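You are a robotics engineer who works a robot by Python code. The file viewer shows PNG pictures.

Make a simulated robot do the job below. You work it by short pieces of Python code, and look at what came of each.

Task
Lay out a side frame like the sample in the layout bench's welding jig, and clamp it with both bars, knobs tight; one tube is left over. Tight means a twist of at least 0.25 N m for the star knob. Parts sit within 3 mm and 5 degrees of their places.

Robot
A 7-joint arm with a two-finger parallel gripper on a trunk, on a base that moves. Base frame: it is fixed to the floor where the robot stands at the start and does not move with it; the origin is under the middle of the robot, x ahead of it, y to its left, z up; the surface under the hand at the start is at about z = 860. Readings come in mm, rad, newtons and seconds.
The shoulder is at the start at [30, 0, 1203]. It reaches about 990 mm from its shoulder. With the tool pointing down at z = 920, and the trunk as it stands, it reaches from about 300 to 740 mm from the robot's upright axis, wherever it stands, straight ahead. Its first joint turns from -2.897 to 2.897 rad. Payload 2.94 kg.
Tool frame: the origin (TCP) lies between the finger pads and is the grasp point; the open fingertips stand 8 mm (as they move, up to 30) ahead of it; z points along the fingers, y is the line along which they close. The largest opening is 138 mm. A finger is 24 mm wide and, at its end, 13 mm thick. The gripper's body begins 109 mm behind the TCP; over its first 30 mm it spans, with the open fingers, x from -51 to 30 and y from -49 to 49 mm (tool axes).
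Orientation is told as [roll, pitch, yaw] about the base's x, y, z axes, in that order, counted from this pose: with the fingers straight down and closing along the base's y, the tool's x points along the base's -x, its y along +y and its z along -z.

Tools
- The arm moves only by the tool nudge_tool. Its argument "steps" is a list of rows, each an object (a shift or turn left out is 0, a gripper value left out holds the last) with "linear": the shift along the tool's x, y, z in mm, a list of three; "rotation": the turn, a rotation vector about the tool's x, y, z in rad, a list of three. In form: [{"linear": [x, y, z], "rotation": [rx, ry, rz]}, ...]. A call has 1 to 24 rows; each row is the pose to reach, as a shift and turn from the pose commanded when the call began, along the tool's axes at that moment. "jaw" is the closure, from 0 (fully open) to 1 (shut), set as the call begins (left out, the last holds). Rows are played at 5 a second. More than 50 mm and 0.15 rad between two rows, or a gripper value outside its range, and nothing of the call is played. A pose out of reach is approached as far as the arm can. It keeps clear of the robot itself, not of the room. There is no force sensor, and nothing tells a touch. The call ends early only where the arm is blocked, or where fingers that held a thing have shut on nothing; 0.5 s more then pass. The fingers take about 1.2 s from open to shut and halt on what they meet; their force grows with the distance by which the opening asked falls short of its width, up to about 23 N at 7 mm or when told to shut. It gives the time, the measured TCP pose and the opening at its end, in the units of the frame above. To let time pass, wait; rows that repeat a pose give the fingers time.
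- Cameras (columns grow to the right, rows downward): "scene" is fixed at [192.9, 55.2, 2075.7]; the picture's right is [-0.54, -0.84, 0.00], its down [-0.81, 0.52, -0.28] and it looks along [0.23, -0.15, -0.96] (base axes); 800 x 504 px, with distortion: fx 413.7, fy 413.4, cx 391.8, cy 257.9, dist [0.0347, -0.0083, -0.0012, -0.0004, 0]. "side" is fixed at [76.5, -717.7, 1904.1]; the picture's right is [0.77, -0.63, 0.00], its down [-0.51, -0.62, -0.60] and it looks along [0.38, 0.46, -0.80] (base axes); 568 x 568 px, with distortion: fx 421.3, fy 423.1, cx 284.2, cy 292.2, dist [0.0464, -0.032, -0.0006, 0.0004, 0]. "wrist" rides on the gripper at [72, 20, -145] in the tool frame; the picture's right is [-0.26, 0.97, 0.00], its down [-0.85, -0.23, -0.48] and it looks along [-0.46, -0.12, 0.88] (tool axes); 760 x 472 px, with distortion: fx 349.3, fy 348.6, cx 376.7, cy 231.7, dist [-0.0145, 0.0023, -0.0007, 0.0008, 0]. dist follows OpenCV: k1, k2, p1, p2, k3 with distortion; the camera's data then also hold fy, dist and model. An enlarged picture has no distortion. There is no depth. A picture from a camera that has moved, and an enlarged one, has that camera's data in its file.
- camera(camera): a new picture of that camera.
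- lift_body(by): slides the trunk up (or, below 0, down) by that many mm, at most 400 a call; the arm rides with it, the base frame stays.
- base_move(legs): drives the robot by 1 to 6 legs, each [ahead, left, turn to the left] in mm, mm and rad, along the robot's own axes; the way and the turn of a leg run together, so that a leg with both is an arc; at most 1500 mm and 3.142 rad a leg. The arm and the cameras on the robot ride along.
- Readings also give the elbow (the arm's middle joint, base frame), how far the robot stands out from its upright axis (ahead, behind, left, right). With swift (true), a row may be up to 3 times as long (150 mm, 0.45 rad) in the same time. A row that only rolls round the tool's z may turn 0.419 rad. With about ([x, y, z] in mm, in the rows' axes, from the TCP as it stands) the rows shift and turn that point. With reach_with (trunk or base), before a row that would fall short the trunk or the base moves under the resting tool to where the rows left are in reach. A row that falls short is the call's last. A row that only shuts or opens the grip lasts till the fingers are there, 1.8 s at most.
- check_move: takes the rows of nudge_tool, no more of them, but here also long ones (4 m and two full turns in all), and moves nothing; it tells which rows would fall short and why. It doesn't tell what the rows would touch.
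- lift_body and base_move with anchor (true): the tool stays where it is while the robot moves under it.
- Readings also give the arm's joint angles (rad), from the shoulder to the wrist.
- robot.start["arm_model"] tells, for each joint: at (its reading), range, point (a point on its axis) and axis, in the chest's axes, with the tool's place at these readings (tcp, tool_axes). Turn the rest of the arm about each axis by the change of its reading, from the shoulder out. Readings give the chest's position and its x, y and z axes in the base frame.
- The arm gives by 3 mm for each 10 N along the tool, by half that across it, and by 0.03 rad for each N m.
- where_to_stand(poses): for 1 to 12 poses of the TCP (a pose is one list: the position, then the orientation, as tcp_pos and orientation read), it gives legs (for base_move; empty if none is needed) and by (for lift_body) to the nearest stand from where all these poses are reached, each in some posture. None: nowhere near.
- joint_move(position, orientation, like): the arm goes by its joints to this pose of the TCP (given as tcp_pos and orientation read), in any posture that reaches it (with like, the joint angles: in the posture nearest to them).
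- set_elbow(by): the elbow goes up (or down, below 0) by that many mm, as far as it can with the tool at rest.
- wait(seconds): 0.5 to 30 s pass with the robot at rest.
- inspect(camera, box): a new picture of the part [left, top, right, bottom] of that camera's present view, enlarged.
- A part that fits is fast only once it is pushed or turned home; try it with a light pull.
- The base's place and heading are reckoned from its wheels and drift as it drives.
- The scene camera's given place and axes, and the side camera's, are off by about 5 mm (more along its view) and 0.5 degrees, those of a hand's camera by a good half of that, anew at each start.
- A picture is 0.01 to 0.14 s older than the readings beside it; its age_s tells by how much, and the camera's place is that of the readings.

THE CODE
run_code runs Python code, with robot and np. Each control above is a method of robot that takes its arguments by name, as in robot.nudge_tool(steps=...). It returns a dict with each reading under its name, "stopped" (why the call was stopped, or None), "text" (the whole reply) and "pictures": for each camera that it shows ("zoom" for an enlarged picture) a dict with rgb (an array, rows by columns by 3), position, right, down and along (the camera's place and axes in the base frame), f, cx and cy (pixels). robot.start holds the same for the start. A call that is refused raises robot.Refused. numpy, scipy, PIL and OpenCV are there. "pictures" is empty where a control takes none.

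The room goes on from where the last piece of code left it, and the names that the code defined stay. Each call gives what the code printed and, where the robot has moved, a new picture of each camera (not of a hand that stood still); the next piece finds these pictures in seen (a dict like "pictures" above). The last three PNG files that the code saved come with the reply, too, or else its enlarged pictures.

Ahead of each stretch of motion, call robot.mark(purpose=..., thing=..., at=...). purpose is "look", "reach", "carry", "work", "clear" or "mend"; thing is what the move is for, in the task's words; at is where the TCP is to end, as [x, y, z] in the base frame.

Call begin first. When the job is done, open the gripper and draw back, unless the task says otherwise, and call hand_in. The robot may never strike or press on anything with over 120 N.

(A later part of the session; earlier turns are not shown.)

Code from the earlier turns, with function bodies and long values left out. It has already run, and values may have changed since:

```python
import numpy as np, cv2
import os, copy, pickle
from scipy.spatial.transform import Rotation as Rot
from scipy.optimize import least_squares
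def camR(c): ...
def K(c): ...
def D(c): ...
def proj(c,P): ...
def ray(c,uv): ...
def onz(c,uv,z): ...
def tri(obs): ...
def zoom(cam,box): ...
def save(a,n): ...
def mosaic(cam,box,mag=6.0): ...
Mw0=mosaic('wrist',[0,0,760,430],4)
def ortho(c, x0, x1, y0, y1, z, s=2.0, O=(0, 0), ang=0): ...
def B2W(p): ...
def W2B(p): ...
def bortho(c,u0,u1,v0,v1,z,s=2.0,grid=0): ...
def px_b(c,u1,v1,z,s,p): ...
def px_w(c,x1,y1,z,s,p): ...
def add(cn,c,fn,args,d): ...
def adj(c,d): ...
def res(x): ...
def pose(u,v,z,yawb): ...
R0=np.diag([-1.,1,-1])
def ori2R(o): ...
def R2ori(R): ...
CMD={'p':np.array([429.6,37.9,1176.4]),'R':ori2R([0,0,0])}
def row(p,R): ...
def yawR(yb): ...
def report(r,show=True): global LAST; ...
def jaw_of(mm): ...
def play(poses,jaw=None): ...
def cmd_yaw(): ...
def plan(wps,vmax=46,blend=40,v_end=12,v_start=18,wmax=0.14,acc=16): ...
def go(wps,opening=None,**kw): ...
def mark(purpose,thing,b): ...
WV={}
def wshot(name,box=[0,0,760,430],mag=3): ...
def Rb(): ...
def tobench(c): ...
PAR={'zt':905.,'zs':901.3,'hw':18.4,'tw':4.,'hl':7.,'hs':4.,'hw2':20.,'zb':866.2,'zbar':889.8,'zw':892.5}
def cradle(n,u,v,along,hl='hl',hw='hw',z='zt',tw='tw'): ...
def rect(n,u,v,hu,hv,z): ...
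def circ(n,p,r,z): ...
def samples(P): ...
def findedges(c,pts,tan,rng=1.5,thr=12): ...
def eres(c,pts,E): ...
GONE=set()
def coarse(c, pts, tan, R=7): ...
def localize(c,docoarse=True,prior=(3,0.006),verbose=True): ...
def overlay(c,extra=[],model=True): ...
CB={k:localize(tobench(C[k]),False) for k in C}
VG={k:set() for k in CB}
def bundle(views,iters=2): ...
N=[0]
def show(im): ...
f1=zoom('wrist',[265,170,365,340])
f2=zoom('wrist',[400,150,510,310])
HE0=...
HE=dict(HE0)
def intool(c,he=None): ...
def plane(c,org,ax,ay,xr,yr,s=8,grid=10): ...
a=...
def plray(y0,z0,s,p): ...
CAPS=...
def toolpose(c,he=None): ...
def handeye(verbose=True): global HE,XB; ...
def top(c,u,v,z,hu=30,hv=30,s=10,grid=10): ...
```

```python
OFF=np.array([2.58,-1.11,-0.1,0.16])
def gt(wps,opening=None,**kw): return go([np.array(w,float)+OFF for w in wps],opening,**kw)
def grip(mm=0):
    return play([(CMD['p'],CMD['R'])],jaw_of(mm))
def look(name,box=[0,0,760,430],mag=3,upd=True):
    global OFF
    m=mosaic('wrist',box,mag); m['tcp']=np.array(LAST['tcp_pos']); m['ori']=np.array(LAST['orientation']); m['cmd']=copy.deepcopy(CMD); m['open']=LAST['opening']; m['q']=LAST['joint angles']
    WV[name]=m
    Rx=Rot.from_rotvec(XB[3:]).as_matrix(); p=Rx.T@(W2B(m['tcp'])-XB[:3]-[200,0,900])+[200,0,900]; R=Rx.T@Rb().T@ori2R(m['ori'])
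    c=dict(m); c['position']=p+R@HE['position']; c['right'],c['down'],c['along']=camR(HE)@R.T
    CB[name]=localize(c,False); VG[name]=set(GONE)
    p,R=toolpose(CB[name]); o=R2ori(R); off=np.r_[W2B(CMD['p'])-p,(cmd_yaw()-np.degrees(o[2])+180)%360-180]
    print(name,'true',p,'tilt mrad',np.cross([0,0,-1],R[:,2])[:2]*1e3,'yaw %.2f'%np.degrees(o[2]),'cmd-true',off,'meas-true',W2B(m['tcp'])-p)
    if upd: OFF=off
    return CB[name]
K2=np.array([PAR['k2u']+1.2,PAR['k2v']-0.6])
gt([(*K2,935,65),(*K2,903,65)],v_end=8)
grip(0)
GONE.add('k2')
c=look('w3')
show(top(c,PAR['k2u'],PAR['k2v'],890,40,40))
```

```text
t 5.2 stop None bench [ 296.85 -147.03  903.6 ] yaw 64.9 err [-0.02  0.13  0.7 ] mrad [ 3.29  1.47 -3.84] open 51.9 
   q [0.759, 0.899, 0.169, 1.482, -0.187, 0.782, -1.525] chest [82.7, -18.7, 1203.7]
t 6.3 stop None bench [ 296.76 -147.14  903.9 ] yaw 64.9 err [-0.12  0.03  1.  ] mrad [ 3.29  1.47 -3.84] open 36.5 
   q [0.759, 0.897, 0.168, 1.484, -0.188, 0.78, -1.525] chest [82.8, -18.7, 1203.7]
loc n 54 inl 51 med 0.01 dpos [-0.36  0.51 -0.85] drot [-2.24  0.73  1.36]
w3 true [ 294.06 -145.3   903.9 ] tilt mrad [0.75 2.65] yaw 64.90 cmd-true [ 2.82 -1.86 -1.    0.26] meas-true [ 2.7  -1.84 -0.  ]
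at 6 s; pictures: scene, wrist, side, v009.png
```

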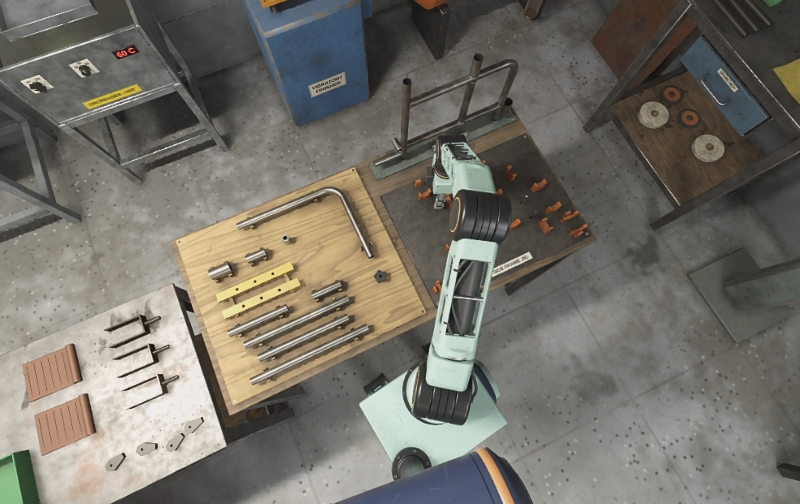

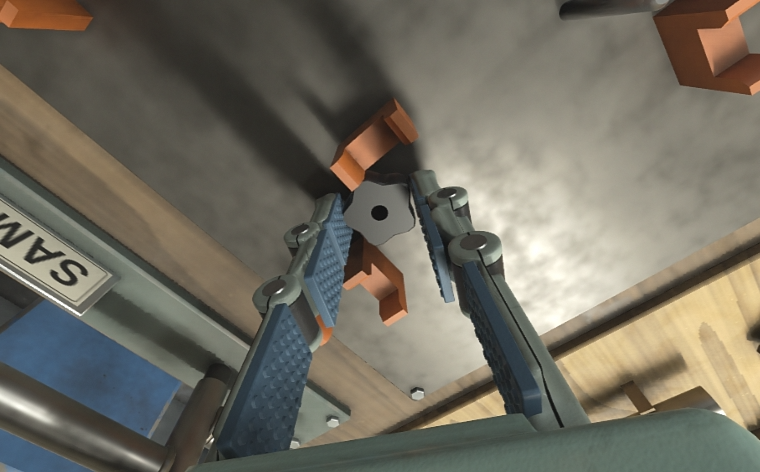

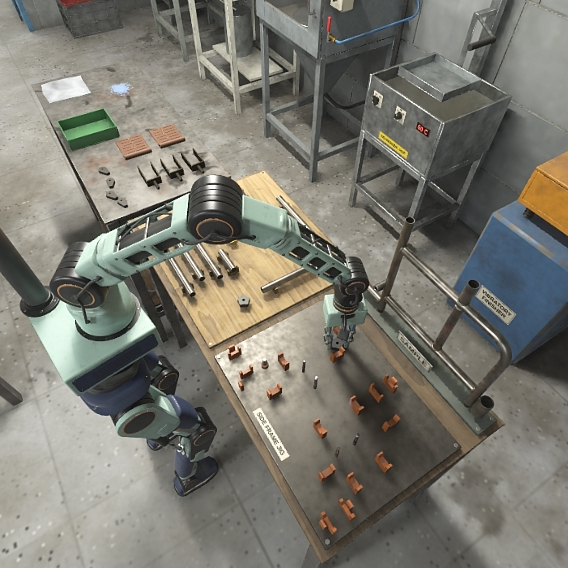

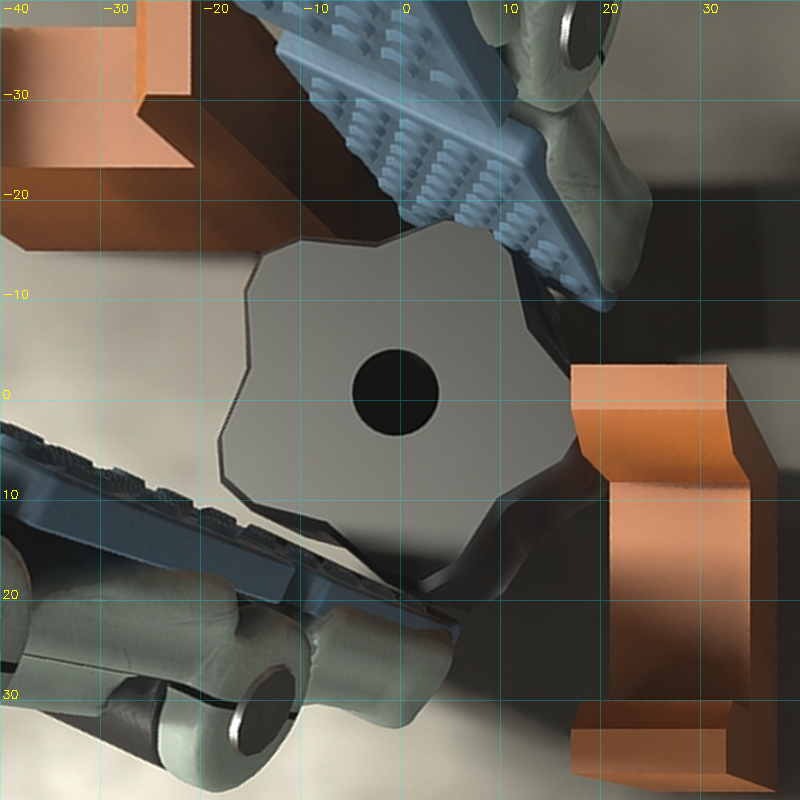

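```python
PK=(265,-38)
mark('carry','star knob, out of the way of the tubes',[*PK,903.5])
gt([(294.1,-143.5,958,65),(*PK,958,70),(*PK,903.6,70)],blend=20,v_end=7,v_start=14)
mark('clear','star knob',[*PK,960])
grip(52)
def tube_samples(c,a,b,r,ends=(True,True),ts=None):
    a=np.array(a,float);b=np.array(b,float); L=np.linalg.norm(b-a); d=(b-a)/L
    w=c['position']-a; w-=d*(w@d); D_=np.linalg.norm(w); w/=D_; n=np.cross(d,w); al=np.arccos(r/D_)
    pts=[];tan=[]
    for t in (np.linspace(.06,.94,16) if ts is None else ts):
        for sg in (1,-1): pts.append(a+t*L*d+r*(np.cos(al)*w+sg*np.sin(al)*n));tan.append(d)
    for e,p in zip(ends,(a,b)):
        if e:
            for th in np.linspace(-1.1,1.1,9): pts.append(p+r*(np.cos(th)*w+np.sin(th)*n));tan.append(-np.sin(th)*w+np.cos(th)*n)
    return np.array(pts),np.array(tan)
def tube_lines(c,a,b,r):
    a=np.array(a,float);b=np.array(b,float); d=(b-a)/np.linalg.norm(b-a); p,_=tube_samples(c,a,b,r,(0,0),[0,1])
    w=p[0]-a; n=np.cross(d,w); th=np.linspace(0,2*np.pi,40)[:,None]
    return [p[[0,2]],p[[1,3]],a+np.cos(th)*w+np.sin(th)*n,b+np.cos(th)*w+np.sin(th)*n]
def fit_tube(cams,a,b,r,ends=(True,True),sr=0.5,sz=2,sxy=3,L=None,rngs=(2,1.2,0.7),name=''):
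    x0=np.r_[a,b,r].astype(float); x=x0.copy()
    for rng in rngs:
        Es=[findedges(c,*tube_samples(c,x[:3],x[3:6],x[6],ends),rng) for c in cams]; fs=rng/4
        def raw(x): return np.concatenate([eres(c,tube_samples(c,x[:3],x[3:6],x[6],ends)[0],E) for c,E in zip(cams,Es)])
        def f(x):
            r_=raw(x)/fs; o=np.r_[np.sign(r_)*np.sqrt(np.log1p(r_*r_)),(x-x0)/np.array([sxy,sxy,sz,sxy,sxy,sz,sr])]
            return o if L is None else np.r_[o,(np.linalg.norm(x[3:6]-x[:3])-L)/0.05]
        x=least_squares(f,x).x
    rr=raw(x); print(name,'a',x[:3],'b',x[3:6],'mid',(x[:3]+x[3:6])/2,'L %.2f r %.2f'%(np.linalg.norm(x[3:6]-x[:3]),x[6]),'n',len(rr),'med %.2f'%np.median(abs(rr)))
    return x
cams=[CB[k] for k in ('sc','si','w0','w1')]
TB={}
for n,u,v,L,r in [('upright',23.6,391.4,350,11),('spare',73.6,391.4,270,11),('rail',123.6,391.4,315,11),('strut',173.6,491.3,175,11),('lever',173.6,281.5,89,11),('socket',357.8,431.6,59,12.5),('caster',357.8,541.7,60,17)]:
    TB[n]=fit_tube(cams,(u,v-L/2,892),(u,v+L/2,892),r,name=n)
TB['bentL']=fit_tube(cams,(467.8,175,892),(467.8,450,892),11,(0,1),name='bentL')
TB['bentS']=fit_tube(cams,(208.4,121.9,892),(415,121.9,892),11,(1,0),name='bentS')
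TB['bush']=fit_tube(cams,(368.5,331.7,866),(368.5,331.7,906),10.7,(0,1),name='bush')
for k in ('w1',):
    c=CB[k]; show(overlay(c,sum([tube_lines(c,x[:3],x[3:6],x[6]) for x in TB.values()],[]))[0:1000,750:2200])
```

```text
t 8.2 stop None bench [267.56 -38.76 902.9 ] yaw 70.2 err [-0.12  1.12  0.3 ] mrad [ 3.15  1.76 -1.79] open 36.5 
   q [0.627, 0.754, 0.185, 1.791, -0.22, 0.62, -1.405] chest [82.7, -18.7, 1203.7]
t 8.7 stop None bench [267.66 -38.74 902.5 ] yaw 70.2 err [-0.02  1.12 -0.1 ] mrad [ 2.69  0.87 -1.79] open 51.7 
   q [0.627, 0.756, 0.185, 1.791, -0.22, 0.62, -1.405] chest [82.8, -18.7, 1203.7]
upright a [ 23.61 216.96 889.13] b [ 23.65 565.86 890.75] mid [ 23.63 391.41 889.94] L 348.91 r 11.00 n 120 med 0.07
spare a [ 73.5  256.43 890.53] b [ 73.65 526.37 890.73] mid [ 73.58 391.4  890.63] L 269.94 r 10.99 n 150 med 0.05
rail a [123.54 233.98 890.66] b [123.56 548.8  890.87] mid [123.55 391.39 890.77] L 314.82 r 10.97 n 182 med 0.05
strut a [173.47 403.63 891.06] b [173.58 578.77 890.83] mid [173.52 491.2  890.94] L 175.14 r 10.99 n 200 med 0.05
lever a [173.49 237.19 890.74] b [173.56 325.72 890.87] mid [173.53 281.45 890.8 ] L 88.53 r 10.99 n 181 med 0.06
socket a [358.11 401.35 891.31] b [358.31 460.4  891.01] mid [358.21 430.88 891.16] L 59.05 r 12.50 n 173 med 0.08
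caster a [358.34 511.48 890.93] b [358.43 570.65 890.78] mid [358.39 541.06 890.85] L 59.16 r 16.98 n 125 med 0.09
bentL a [468.17 175.   890.96] b [468.45 449.56 890.68] mid [468.31 312.28 890.82] L 274.56 r 10.93 n 163 med 0.05
bentS a [208.04 121.42 890.94] b [415.   121.25 890.98] mid [311.52 121.33 890.96] L 206.96 r 10.89 n 157 med 0.05
bush a [368.37 331.23 865.97] b [368.22 331.36 905.76] mid [368.3  331.29 885.86] L 39.80 r 10.88 n 159 med 0.08
at 9 s; pictures: scene, wrist, side, v010.png
```

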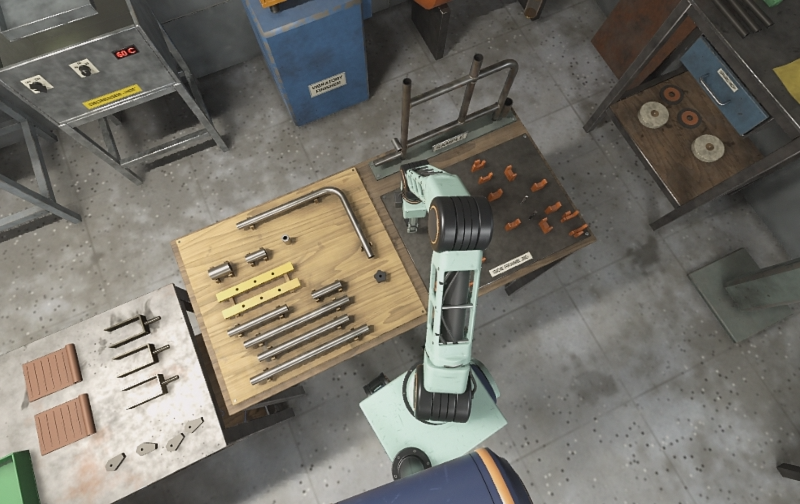

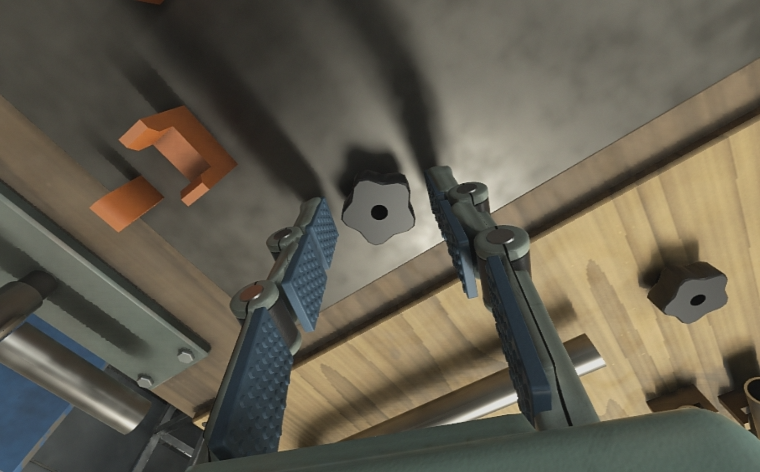

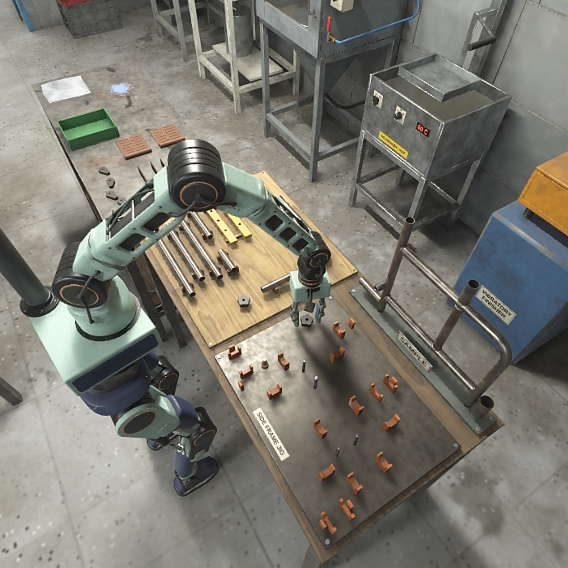

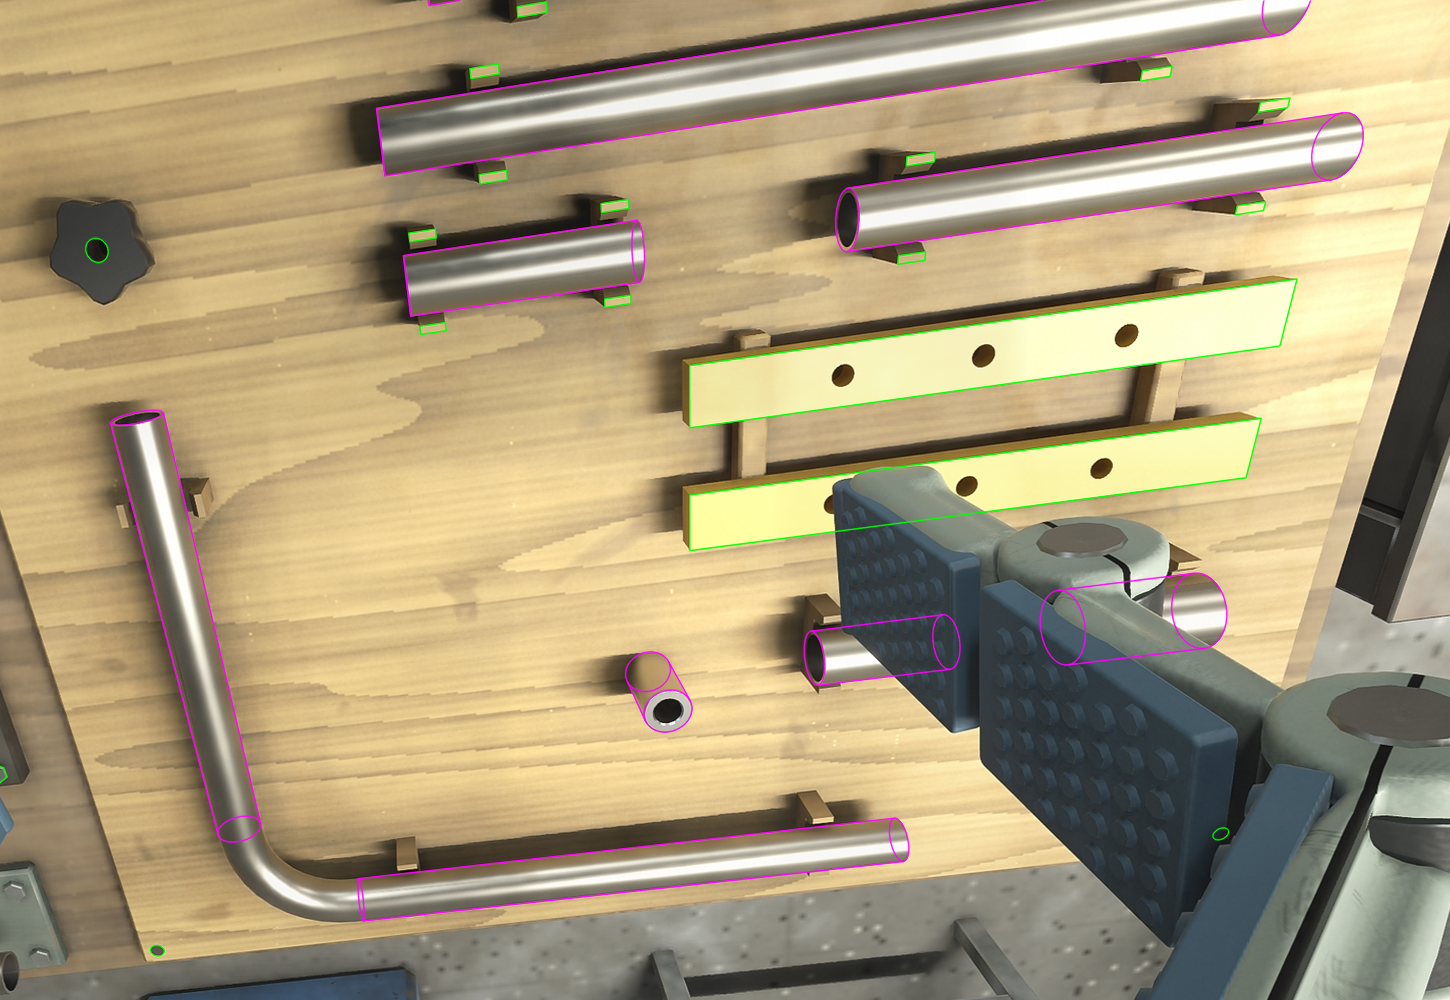

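```python
c=look('w4')
PAR.update(whwS=20.,whwC=24.5)
for n,u,v,hw in [('f1',358.4,452,'whwS'),('f2',358.4,409.7,'whwS'),('g1',358.4,562.3,'whwC'),('g2',358.4,519.7,'whwC'),('h1',468.4,411.2,'whw'),('h2',468.4,201.4,'whw')]:
    cradle(n,u,v,'v','whl',hw,'zw','wtw')
cradle('h3',248.3,121.4,'u','whl','whw','zw','wtw')
PAR['zk3']=890.; circ('k3',(264,-37.5),'rk','zk3')
for k in VG: VG[k].add('k3')
VG['w4'].discard('k3')
mark('reach','thick short tube (caster housing)',[358.4,541.1,907])
gt([(*PK,975,70),(358.4,541.1,990,90),(358.4,541.1,950,90)],opening=50,blend=[35,40])
c=look('w5')
bundle(['sc','si','w0','w1','w2','w3','w5'],2); handeye()
show(overlay(CB['w5']))
```

```text
loc n 49 inl 45 med 0.01 dpos [0.05 0.84 1.21] drot [-2.36  1.58 -1.5 ]
w4 true [265.64 -36.66 904.51] tilt mrad [0.12 2.83] yaw 69.95 cmd-true [ 2.18 -3.19 -1.91  0.3 ] meas-true [ 2.02 -2.08 -2.01]
t 12.3 stop None bench [360.69 536.47 947.8 ] yaw 90.3 err [-0.08 -1.43 -0.29] mrad [-0.75  2.11 -0.67] open 48.9 
   q [-0.393, 1.204, 0.307, 0.723, -0.304, 1.246, -0.841] chest [82.9, -18.8, 1203.7]
loc n 95 inl 91 med 0.05 dpos [-0.83  0.88  0.  ] drot [-2.75  1.18 -1.54]
w5 true [359.   538.39 948.53] tilt mrad [-3.84  3.23] yaw 90.06 cmd-true [ 1.58 -0.49 -0.44  0.24] meas-true [ 1.68 -1.92 -0.73]
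{'sc': 0.04, 'si': 0.035, 'w0': 0.021, 'w1': 0.033, 'w2': 0.008, 'w3': 0.01, 'w5': 0.031}
{'sc': 0.045, 'si': 0.042, 'w0': 0.017, 'w1': 0.045, 'w2': 0.005, 'w3': 0.012, 'w5': 0.018}
cost 19.61152935281324 101 HE [  71.87   18.52 -144.67] [-2.23  0.01 -1.73] XB [ 2.54 -1.58 -1.24] [ 0.29 -0.12  2.06] sd [0.38 1.02 1.81 0.43 0.39 2.04]
  w1 true [ 193.26  224.82 1176.98] [-0.24  0.32  7.22] meas-true [ 2.56 -2.03 -1.18] cmd-true [ 2.56 -2.03 -1.18]
  w2 true [ 289.5  -144.99  975.34] [ 2.52 -0.19 59.84] meas-true [ 2.27 -0.87 -1.24] cmd-true [ 2.89 -0.6  -0.34]
  w0 true [ 108.59  231.61 1177.19] [-0.41 -0.09  7.1 ] meas-true [ 0.8  -1.36 -0.89] cmd-true 
  w3 true [ 293.76 -145.82  904.12] [ 2.35  0.11 64.91] meas-true [ 3.   -1.31 -0.22] cmd-true [ 3.12 -1.33 -1.22]
  w4 true [265.4  -37.21 904.73] [ 2.52  0.36 69.97] meas-true [ 2.26 -1.53 -2.23] cmd-true [ 2.42 -2.65 -2.14]
  w5 true [358.97 537.86 948.63] [ 2.85  3.29 90.07] meas-true [ 1.72 -1.38 -0.83] cmd-true [ 1.61  0.05 -0.54]
at 12 s; pictures: scene, wrist, side
```

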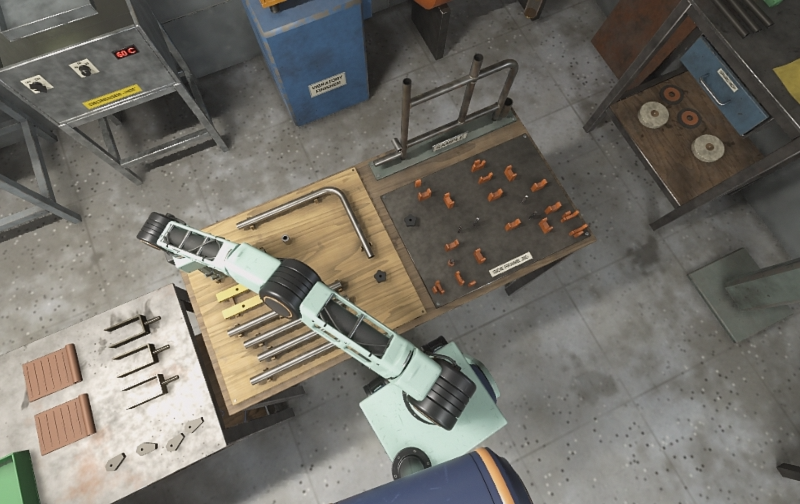

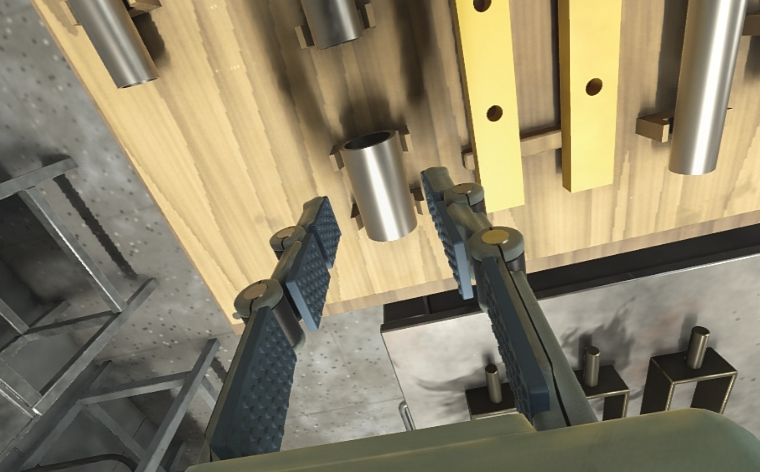

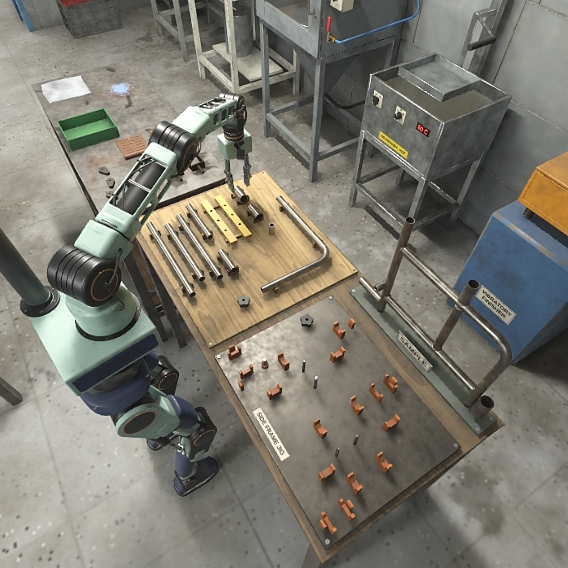

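```python
def off_model(p):
    p=np.array(p[:3],float); return np.r_[Rot.from_rotvec(XB[3:]).apply(p-[200,0,900])+[200,0,900]+XB[:3]-p,0.2]
def gm(wps,opening=None,**kw): return go([np.array(w,float)+off_model(w) for w in wps],opening,**kw)
print({k:round(PAR[k],2) for k in PAR if k[:2] in('f1','f2','g1','g2','h1','h2','h3')})
TB['caster']=fit_tube([CB['w5'],CB['sc'],CB['si']],TB['caster'][:3],TB['caster'][3:6],17,name='caster')
OFF=np.array([1.61,0.05,-0.54,0.24])
gt([(358.4,541.1,907,90)],v_end=8,v_start=12)
grip(0)
c=look('w6')
x=fit_tube([c],TB['caster'][:3],TB['caster'][3:6],17,sr=.05,sz=.5,name='caster')
def to_tool(c,P):
    p,R=toolpose(c); return (np.array(P)-p)@R
def from_tool(c,P):
    p,R=toolpose(c); return np.array(P)@R.T+p
HELD=to_tool(c,[x[:3],x[3:6]]); print(HELD)
```

```text
{'f1u': np.float64(358.42), 'f1v': np.float64(452.56), 'f2u': np.float64(358.47), 'f2v': np.float64(410.08), 'g1u': np.float64(358.44), 'g1v': np.float64(562.72), 'g2u': np.float64(358.4), 'g2v': np.float64(519.78), 'h1u': np.float64(468.43), 'h1v': np.float64(411.3), 'h2u': np.float64(468.42), 'h2v': np.float64(201.37), 'h3u': np.float64(248.54), 'h3v': np.float64(121.51)}
caster a [358.48 511.73 890.6 ] b [358.52 570.8  890.51] mid [358.5  541.27 890.55] L 59.07 r 16.99 n 150 med 0.08
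t 13.3 stop None bench [358.7  540.96 905.6 ] yaw 90.2 err [-1.32 -0.02 -0.86] mrad [-2.11 -0.75 -0.57] open 48.9 
   q [-0.403, 1.274, 0.298, 0.702, -0.309, 1.196, -0.838] chest [82.8, -18.7, 1203.7]
t 14.0 stop None bench [358.79 541.07 905.7 ] yaw 90.2 err [-1.22  0.08 -0.76] mrad [-0.12 -0.99 -0.58] open 33.7 
   q [-0.403, 1.274, 0.298, 0.702, -0.309, 1.194, -0.836] chest [82.8, -18.7, 1203.7]
loc n 75 inl 68 med 0.04 dpos [1.37 0.09 1.11] drot [-0.96 -0.97 -0.4 ]
w6 true [358.91 542.27 907.82] tilt mrad [-1.24 -1.85] yaw 90.07 cmd-true [ 1.1  -1.12 -1.36  0.17] meas-true [-0.12 -1.2  -2.12]
caster a [358.77 511.78 890.54] b [358.8  570.99 890.39] mid [358.79 541.39 890.47] L 59.21 r 16.98 n 49 med 0.03
[[ 30.46   0.2   17.31]
 [-28.74   0.11  17.39]]
at 14 s; pictures: scene, wrist, side, 209_zoom.png, 210_zoom.png, 211_zoom.png
```

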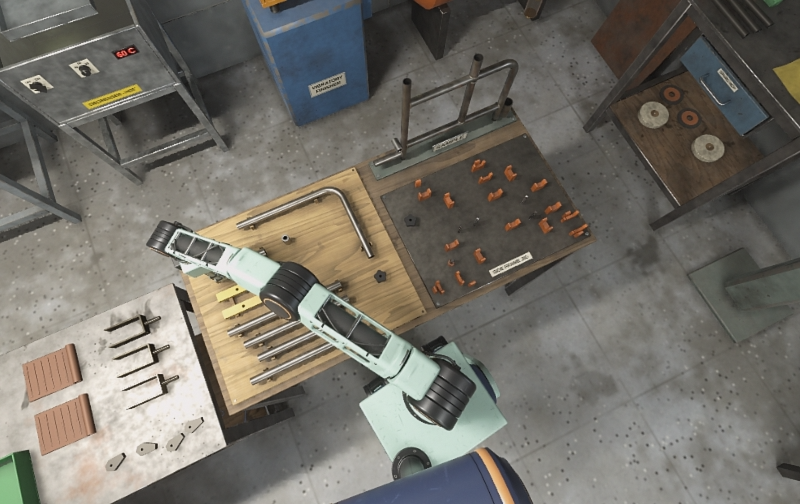

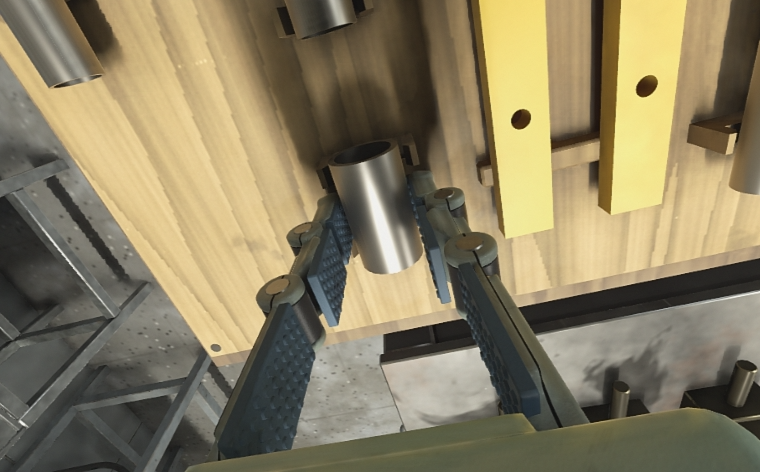

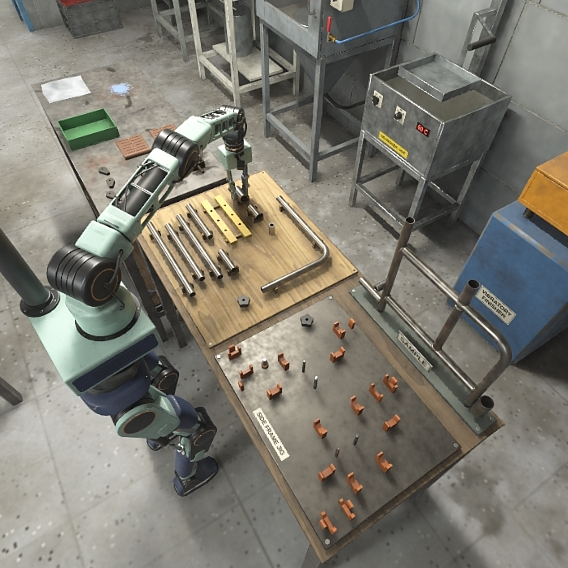

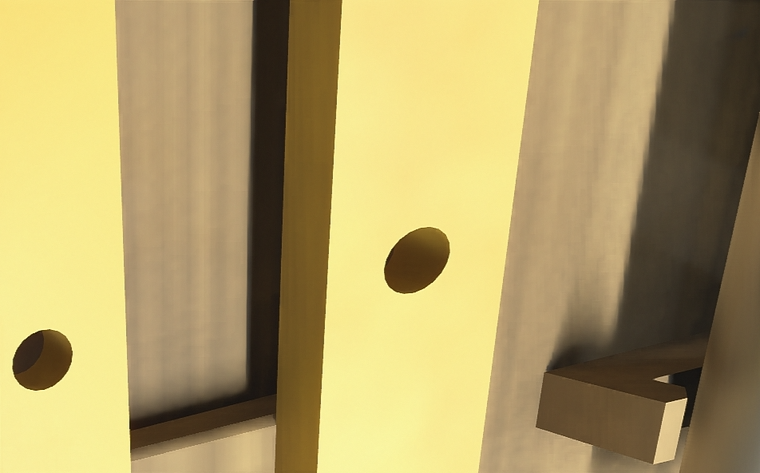

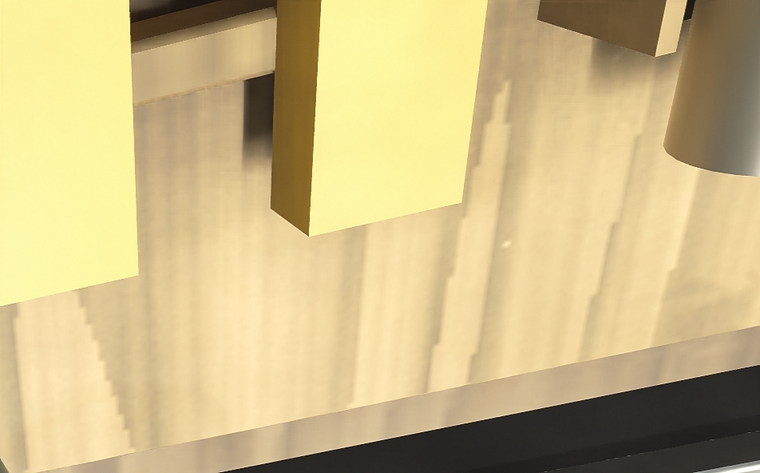

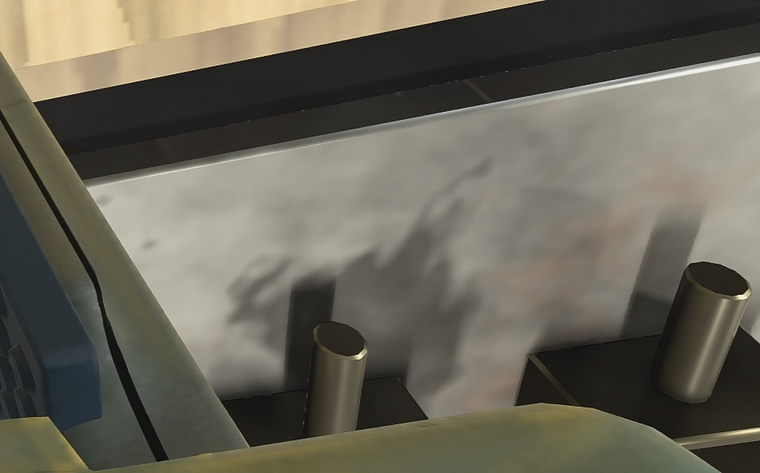

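```python
def Rtool(yb): return Rot.from_euler('z',np.radians(yb)).as_matrix()@R0
def tcp_for(center,yb,held=None):
    h=(HELD if held is None else held); h=h.mean(0) if np.ndim(h)>1 else h
    return np.array(center,float)-Rtool(yb)@h
T=tcp_for((43.5,-482.3,900),0); print(T)
mark('carry','thick short tube (caster housing)',T)
gm([(358.4,542,1000,90),(T[0],T[1],1000,0),(T[0],T[1],T[2]+32,0)],blend=[45,35])
c=look('w7')
e=from_tool(c,HELD); x=fit_tube([c],e[0],e[1],17,sr=.05,sz=.5,name='caster'); print(to_tool(c,[x[:3],x[3:6]]))
show(overlay(c,tube_lines(c,x[:3],x[3:6],17))[::1,::1][100:1000,500:1800])
```

```text
[  44.36 -482.46  917.35]
t 19.4 stop None bench [  78.31 -388.2  1000.2 ] yaw 8.7 err [ 0.33 -1.97  1.56] mrad [-6.13  4.84 -1.37] open 33.7 
   q [1.134, 0.784, -0.122, 1.37, 0.094, 0.991, -1.299] chest [82.8, -18.5, 1203.7]
t 20.7 stop None bench [  45.34 -485.74  948.5 ] yaw 0.3 err [-2.7  -1.04  0.54] mrad [-2.47 -3.73  0.92] open 33.7 
   q [1.265, 1.089, -0.138, 0.932, 0.136, 1.126, -1.267] chest [82.8, -18.9, 1203.7]
loc n 124 inl 114 med 0.04 dpos [ 0.42 -0.14 -0.76] drot [0.68 1.94 1.77]
w7 true [  41.98 -483.74  948.98] tilt mrad [-1.6  -1.95] yaw 0.24 cmd-true [ 5.91 -0.63 -1.02 -0.04] meas-true [ 3.36 -2.   -0.48]
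caster a [  10.66 -483.83  931.36] b [  70.97 -483.37  931.34] mid [  40.82 -483.6   931.35] L 60.31 r 16.95 n 46 med 0.08
[[ 31.35   0.06  17.56]
 [-28.96   0.28  17.7 ]]
at 21 s; pictures: scene, wrist, side, v012.png
```

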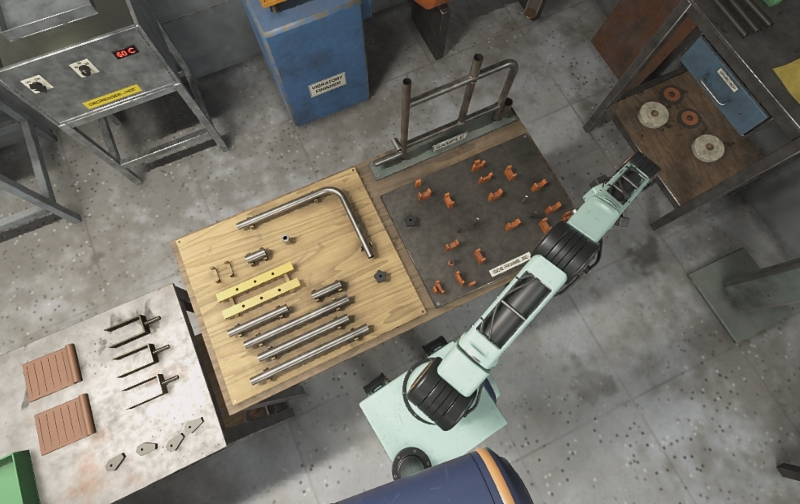

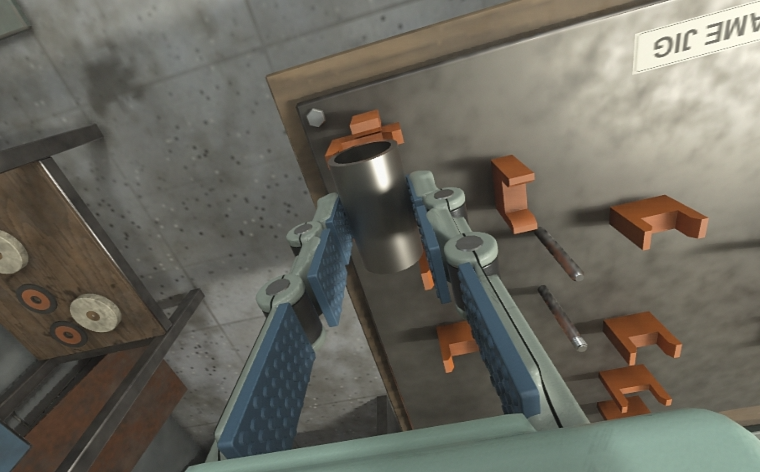

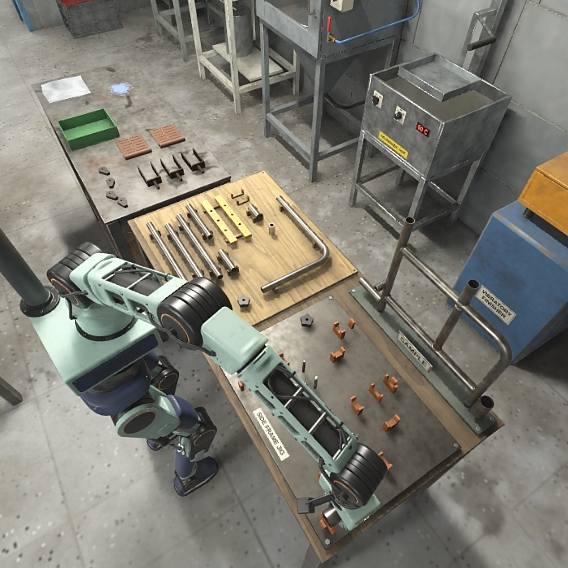

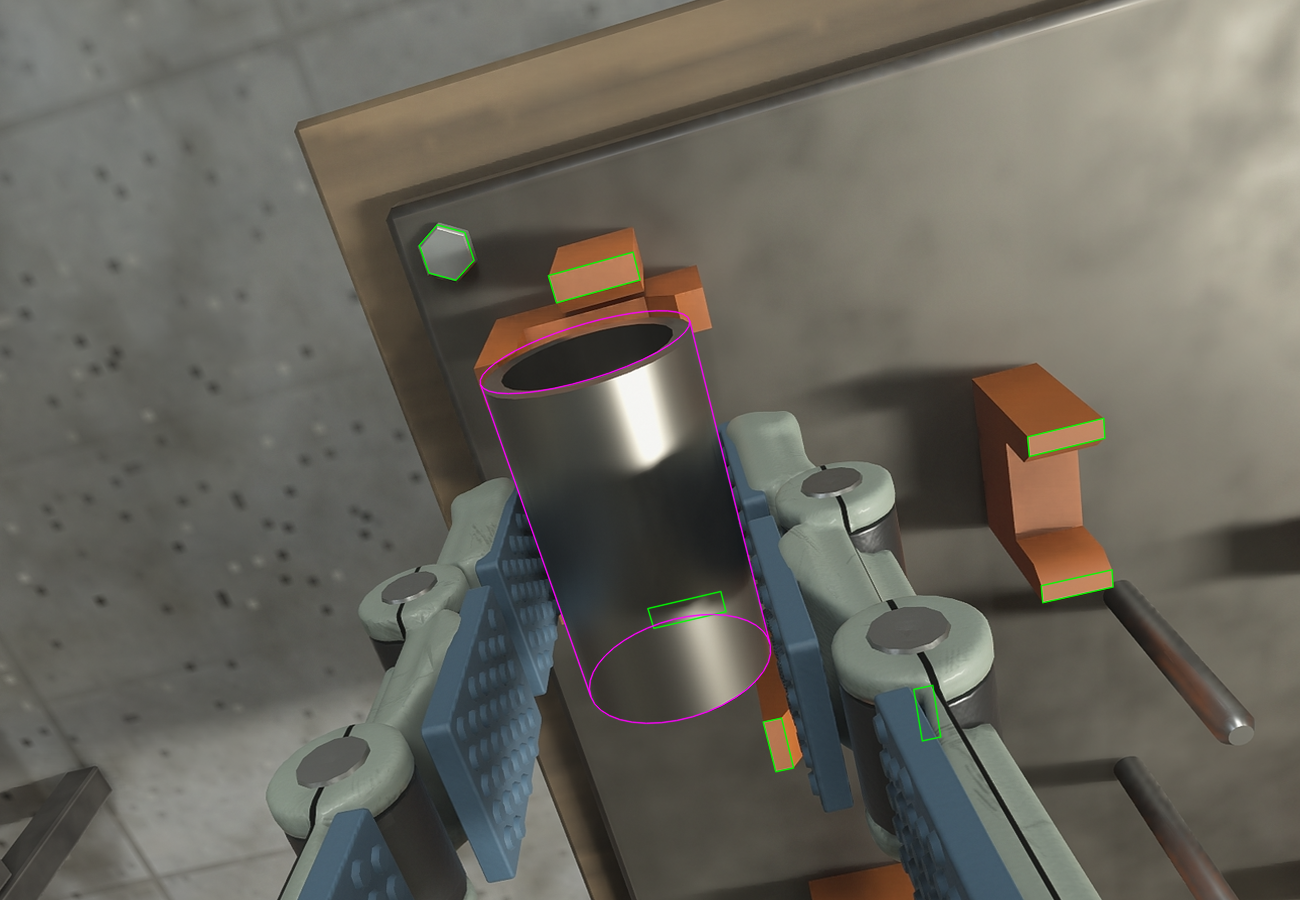

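```python
def gc(wps,k=0.35,opening=None,**kw):
    d=OFF-off_model(W2B(CMD['p']))
    return go([np.array(w,float)+off_model(w)+k*d for w in wps],opening,**kw)
gc([(T[0],T[1],T[2]+11,0)],v_start=10,v_end=6,acc=4)
c=look('w8'); print(from_tool(c,HELD),from_tool(c,HELD).mean(0))
show(overlay(c)[100:1000,500:1800])
```

```text
t 21.7 stop None bench [  47.45 -485.67  927.  ] yaw 0.3 err [-1.49 -1.58 -0.09] mrad [-2.48 -3.72  2.36] open 33.7 
   q [1.264, 1.122, -0.134, 0.929, 0.138, 1.096, -1.264] chest [82.8, -18.8, 1203.7]
loc n 111 inl 104 med 0.00 dpos [0.79 0.28 0.34] drot [0.24 1.53 1.91]
w8 true [  44.52 -483.31  928.62] tilt mrad [-2.03 -2.36] yaw 0.24 cmd-true [ 4.2  -0.6  -1.53 -0.13] meas-true [ 2.93 -2.36 -1.62]
[[  14.1  -483.27  911.23]
 [  73.3  -483.11  911.29]] [  43.7  -483.19  911.26]
at 22 s; pictures: scene, wrist, side, v013.png
```

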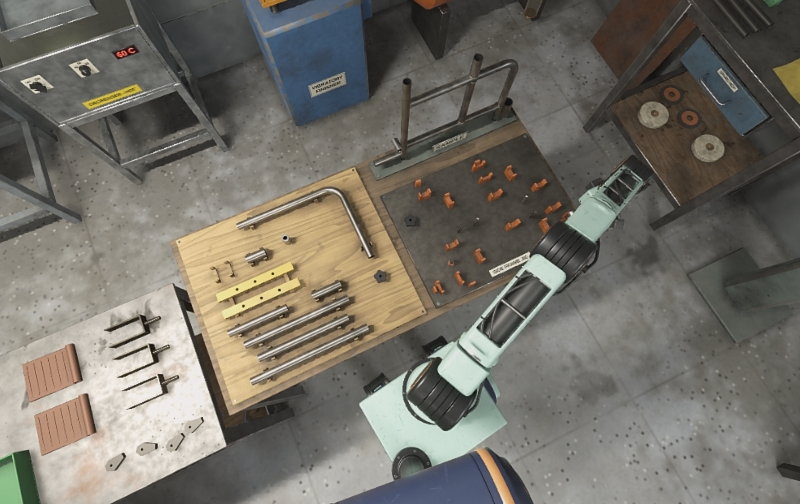

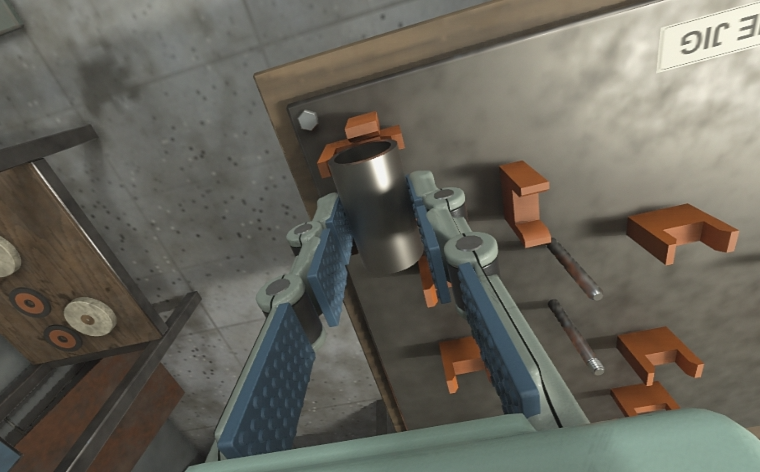

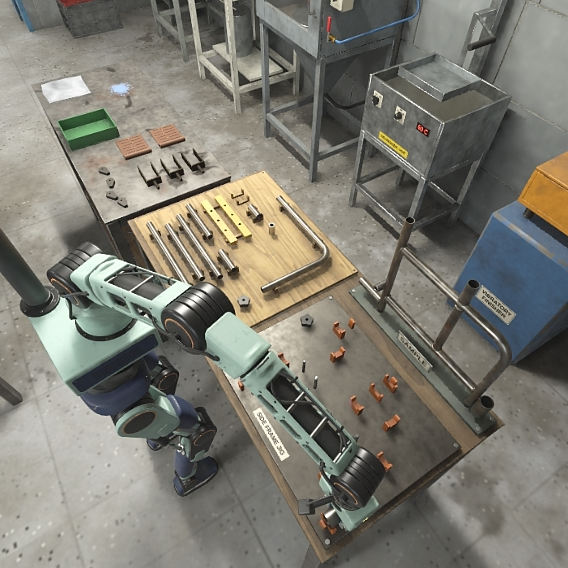

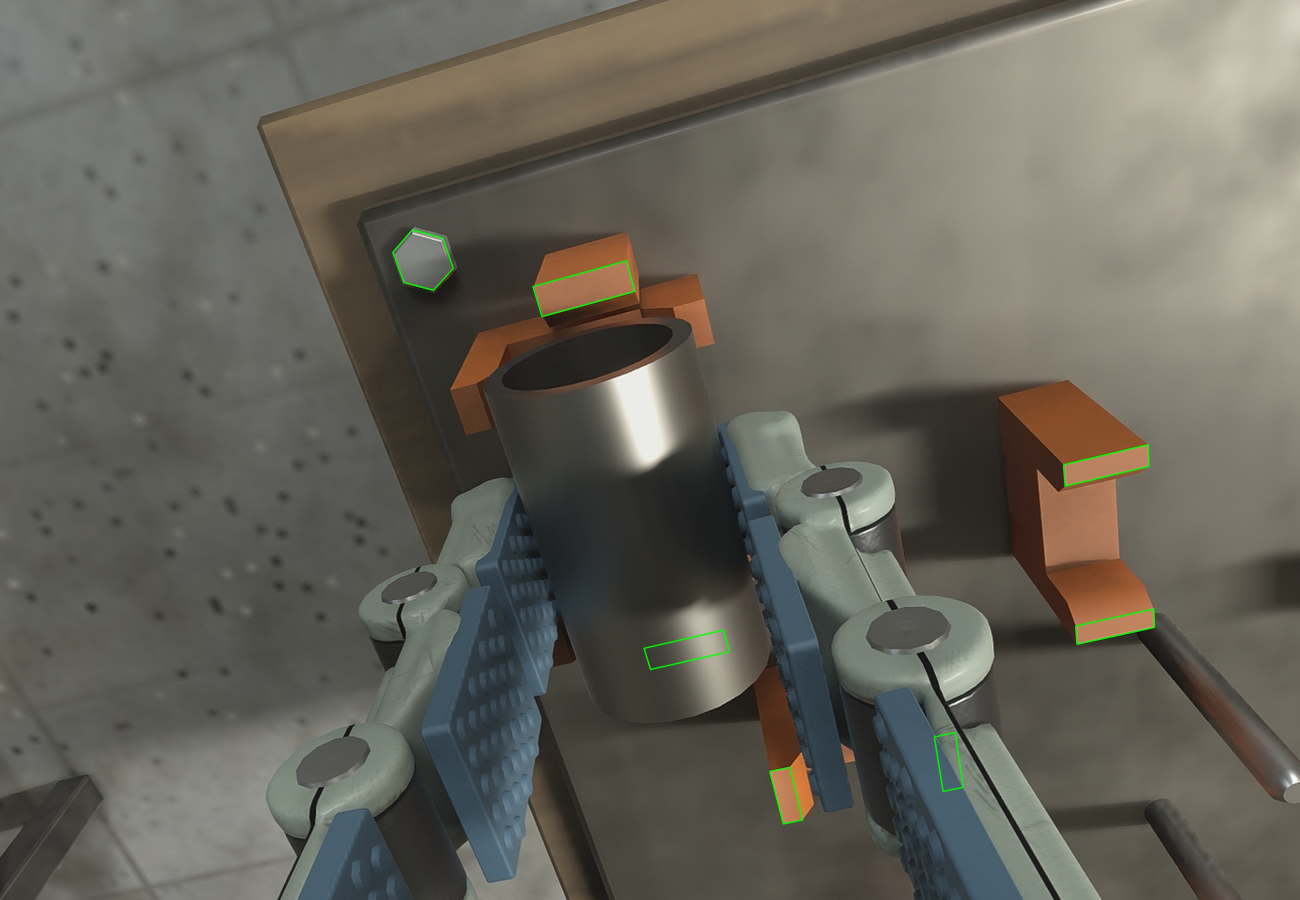

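```python
gt([(T[0],T[1],T[2]-0.6,0.1)],v_start=6,v_end=4,acc=2)
c=look('w9'); print(from_tool(c,HELD),from_tool(c,HELD).mean(0))
e=from_tool(c,HELD)
if abs(e[:,2].mean()-900)<1.2:
    mark('clear','thick short tube (caster housing)',T+[0,0,70])
    grip(48)
    c=look('w10'); x=fit_tube([c],e[0],e[1],17,sr=.05,sz=.5,L=59.1,name='caster')
show(overlay(c,tube_lines(c,x[:3],x[3:6],17))[100:1000,500:1800])
handeye()
```

```text
t 22.5 stop None bench [  47.19 -483.59  916.6 ] yaw -0.1 err [-1.43 -0.35  1.37] mrad [-2.37 -2.72 -2.13] open 33.7 
   q [1.262, 1.136, -0.136, 0.93, 0.14, 1.08, -1.255] chest [82.8, -18.9, 1203.7]
loc n 101 inl 97 med 0.02 dpos [ 0.71 -1.01  0.07] drot [0.76 0.93 0.14]
w9 true [  44.24 -482.58  917.99] tilt mrad [-1.54 -1.95] yaw -0.26 cmd-true [ 4.33 -0.48 -2.76  0.23] meas-true [ 2.95 -1.01 -1.39]
[[  13.81 -482.27  900.61]
 [  73.01 -482.63  900.65]] [  43.41 -482.45  900.63]
t 23.3 stop None bench [  47.19 -483.59  916.6 ] yaw -0.1 err [-1.43 -0.35  1.37] mrad [-2.37 -2.72 -2.13] open 48.0 
   q [1.262, 1.138, -0.136, 0.929, 0.14, 1.08, -1.255] chest [82.8, -18.7, 1203.7]
loc n 111 inl 105 med 0.01 dpos [ 0.82 -1.12  0.1 ] drot [0.43 1.05 0.06]
w10 true [  44.33 -482.74  918.01] tilt mrad [-1.87 -1.83] yaw -0.26 cmd-true [ 4.24 -0.32 -2.78  0.24] meas-true [ 2.86 -0.85 -1.41]
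caster a [  13.98 -482.42  900.47] b [  73.08 -482.81  900.65] mid [  43.53 -482.62  900.56] L 59.11 r 16.97 n 50 med 0.03
cost 39.990152976914324 161 HE [  71.81   18.5  -144.55] [-2.41 -0.04 -1.51] XB [ 2.25 -1.5  -1.42] [0.09 0.14 2.05] sd [0.25 1.   1.8  0.24 0.28 2.04]
  w5 true [358.96 537.83 948.77] [ 2.86  3.1  90.06] meas-true [ 1.72 -1.35 -0.97] cmd-true [ 1.62  0.08 -0.68]
  w6 true [358.9  542.24 907.96] [-1.85  1.05 90.05] meas-true [-0.11 -1.17 -2.26] cmd-true [ 1.11 -1.09 -1.5 ]
  w7 true [  41.95 -483.74  949.12] [-1.6  -2.14  0.22] meas-true [ 3.39 -2.   -0.62] cmd-true [ 5.94 -0.63 -1.16]
  w8 true [  44.49 -483.31  928.76] [-2.04 -2.54  0.23] meas-true [ 2.96 -2.37 -1.76] cmd-true [ 4.24 -0.61 -1.67]
  w9 true [  44.21 -482.58  918.13] [-1.53 -2.14 -0.27] meas-true [ 2.98 -1.01 -1.53] cmd-true [ 4.36 -0.48 -2.9 ]
  w10 true [  44.3  -482.73  918.15] [-1.86 -2.03 -0.28] meas-true [ 2.89 -0.86 -1.55] cmd-true [ 4.27 -0.33 -2.92]
at 23 s; pictures: scene, wrist, side, v014.png
```

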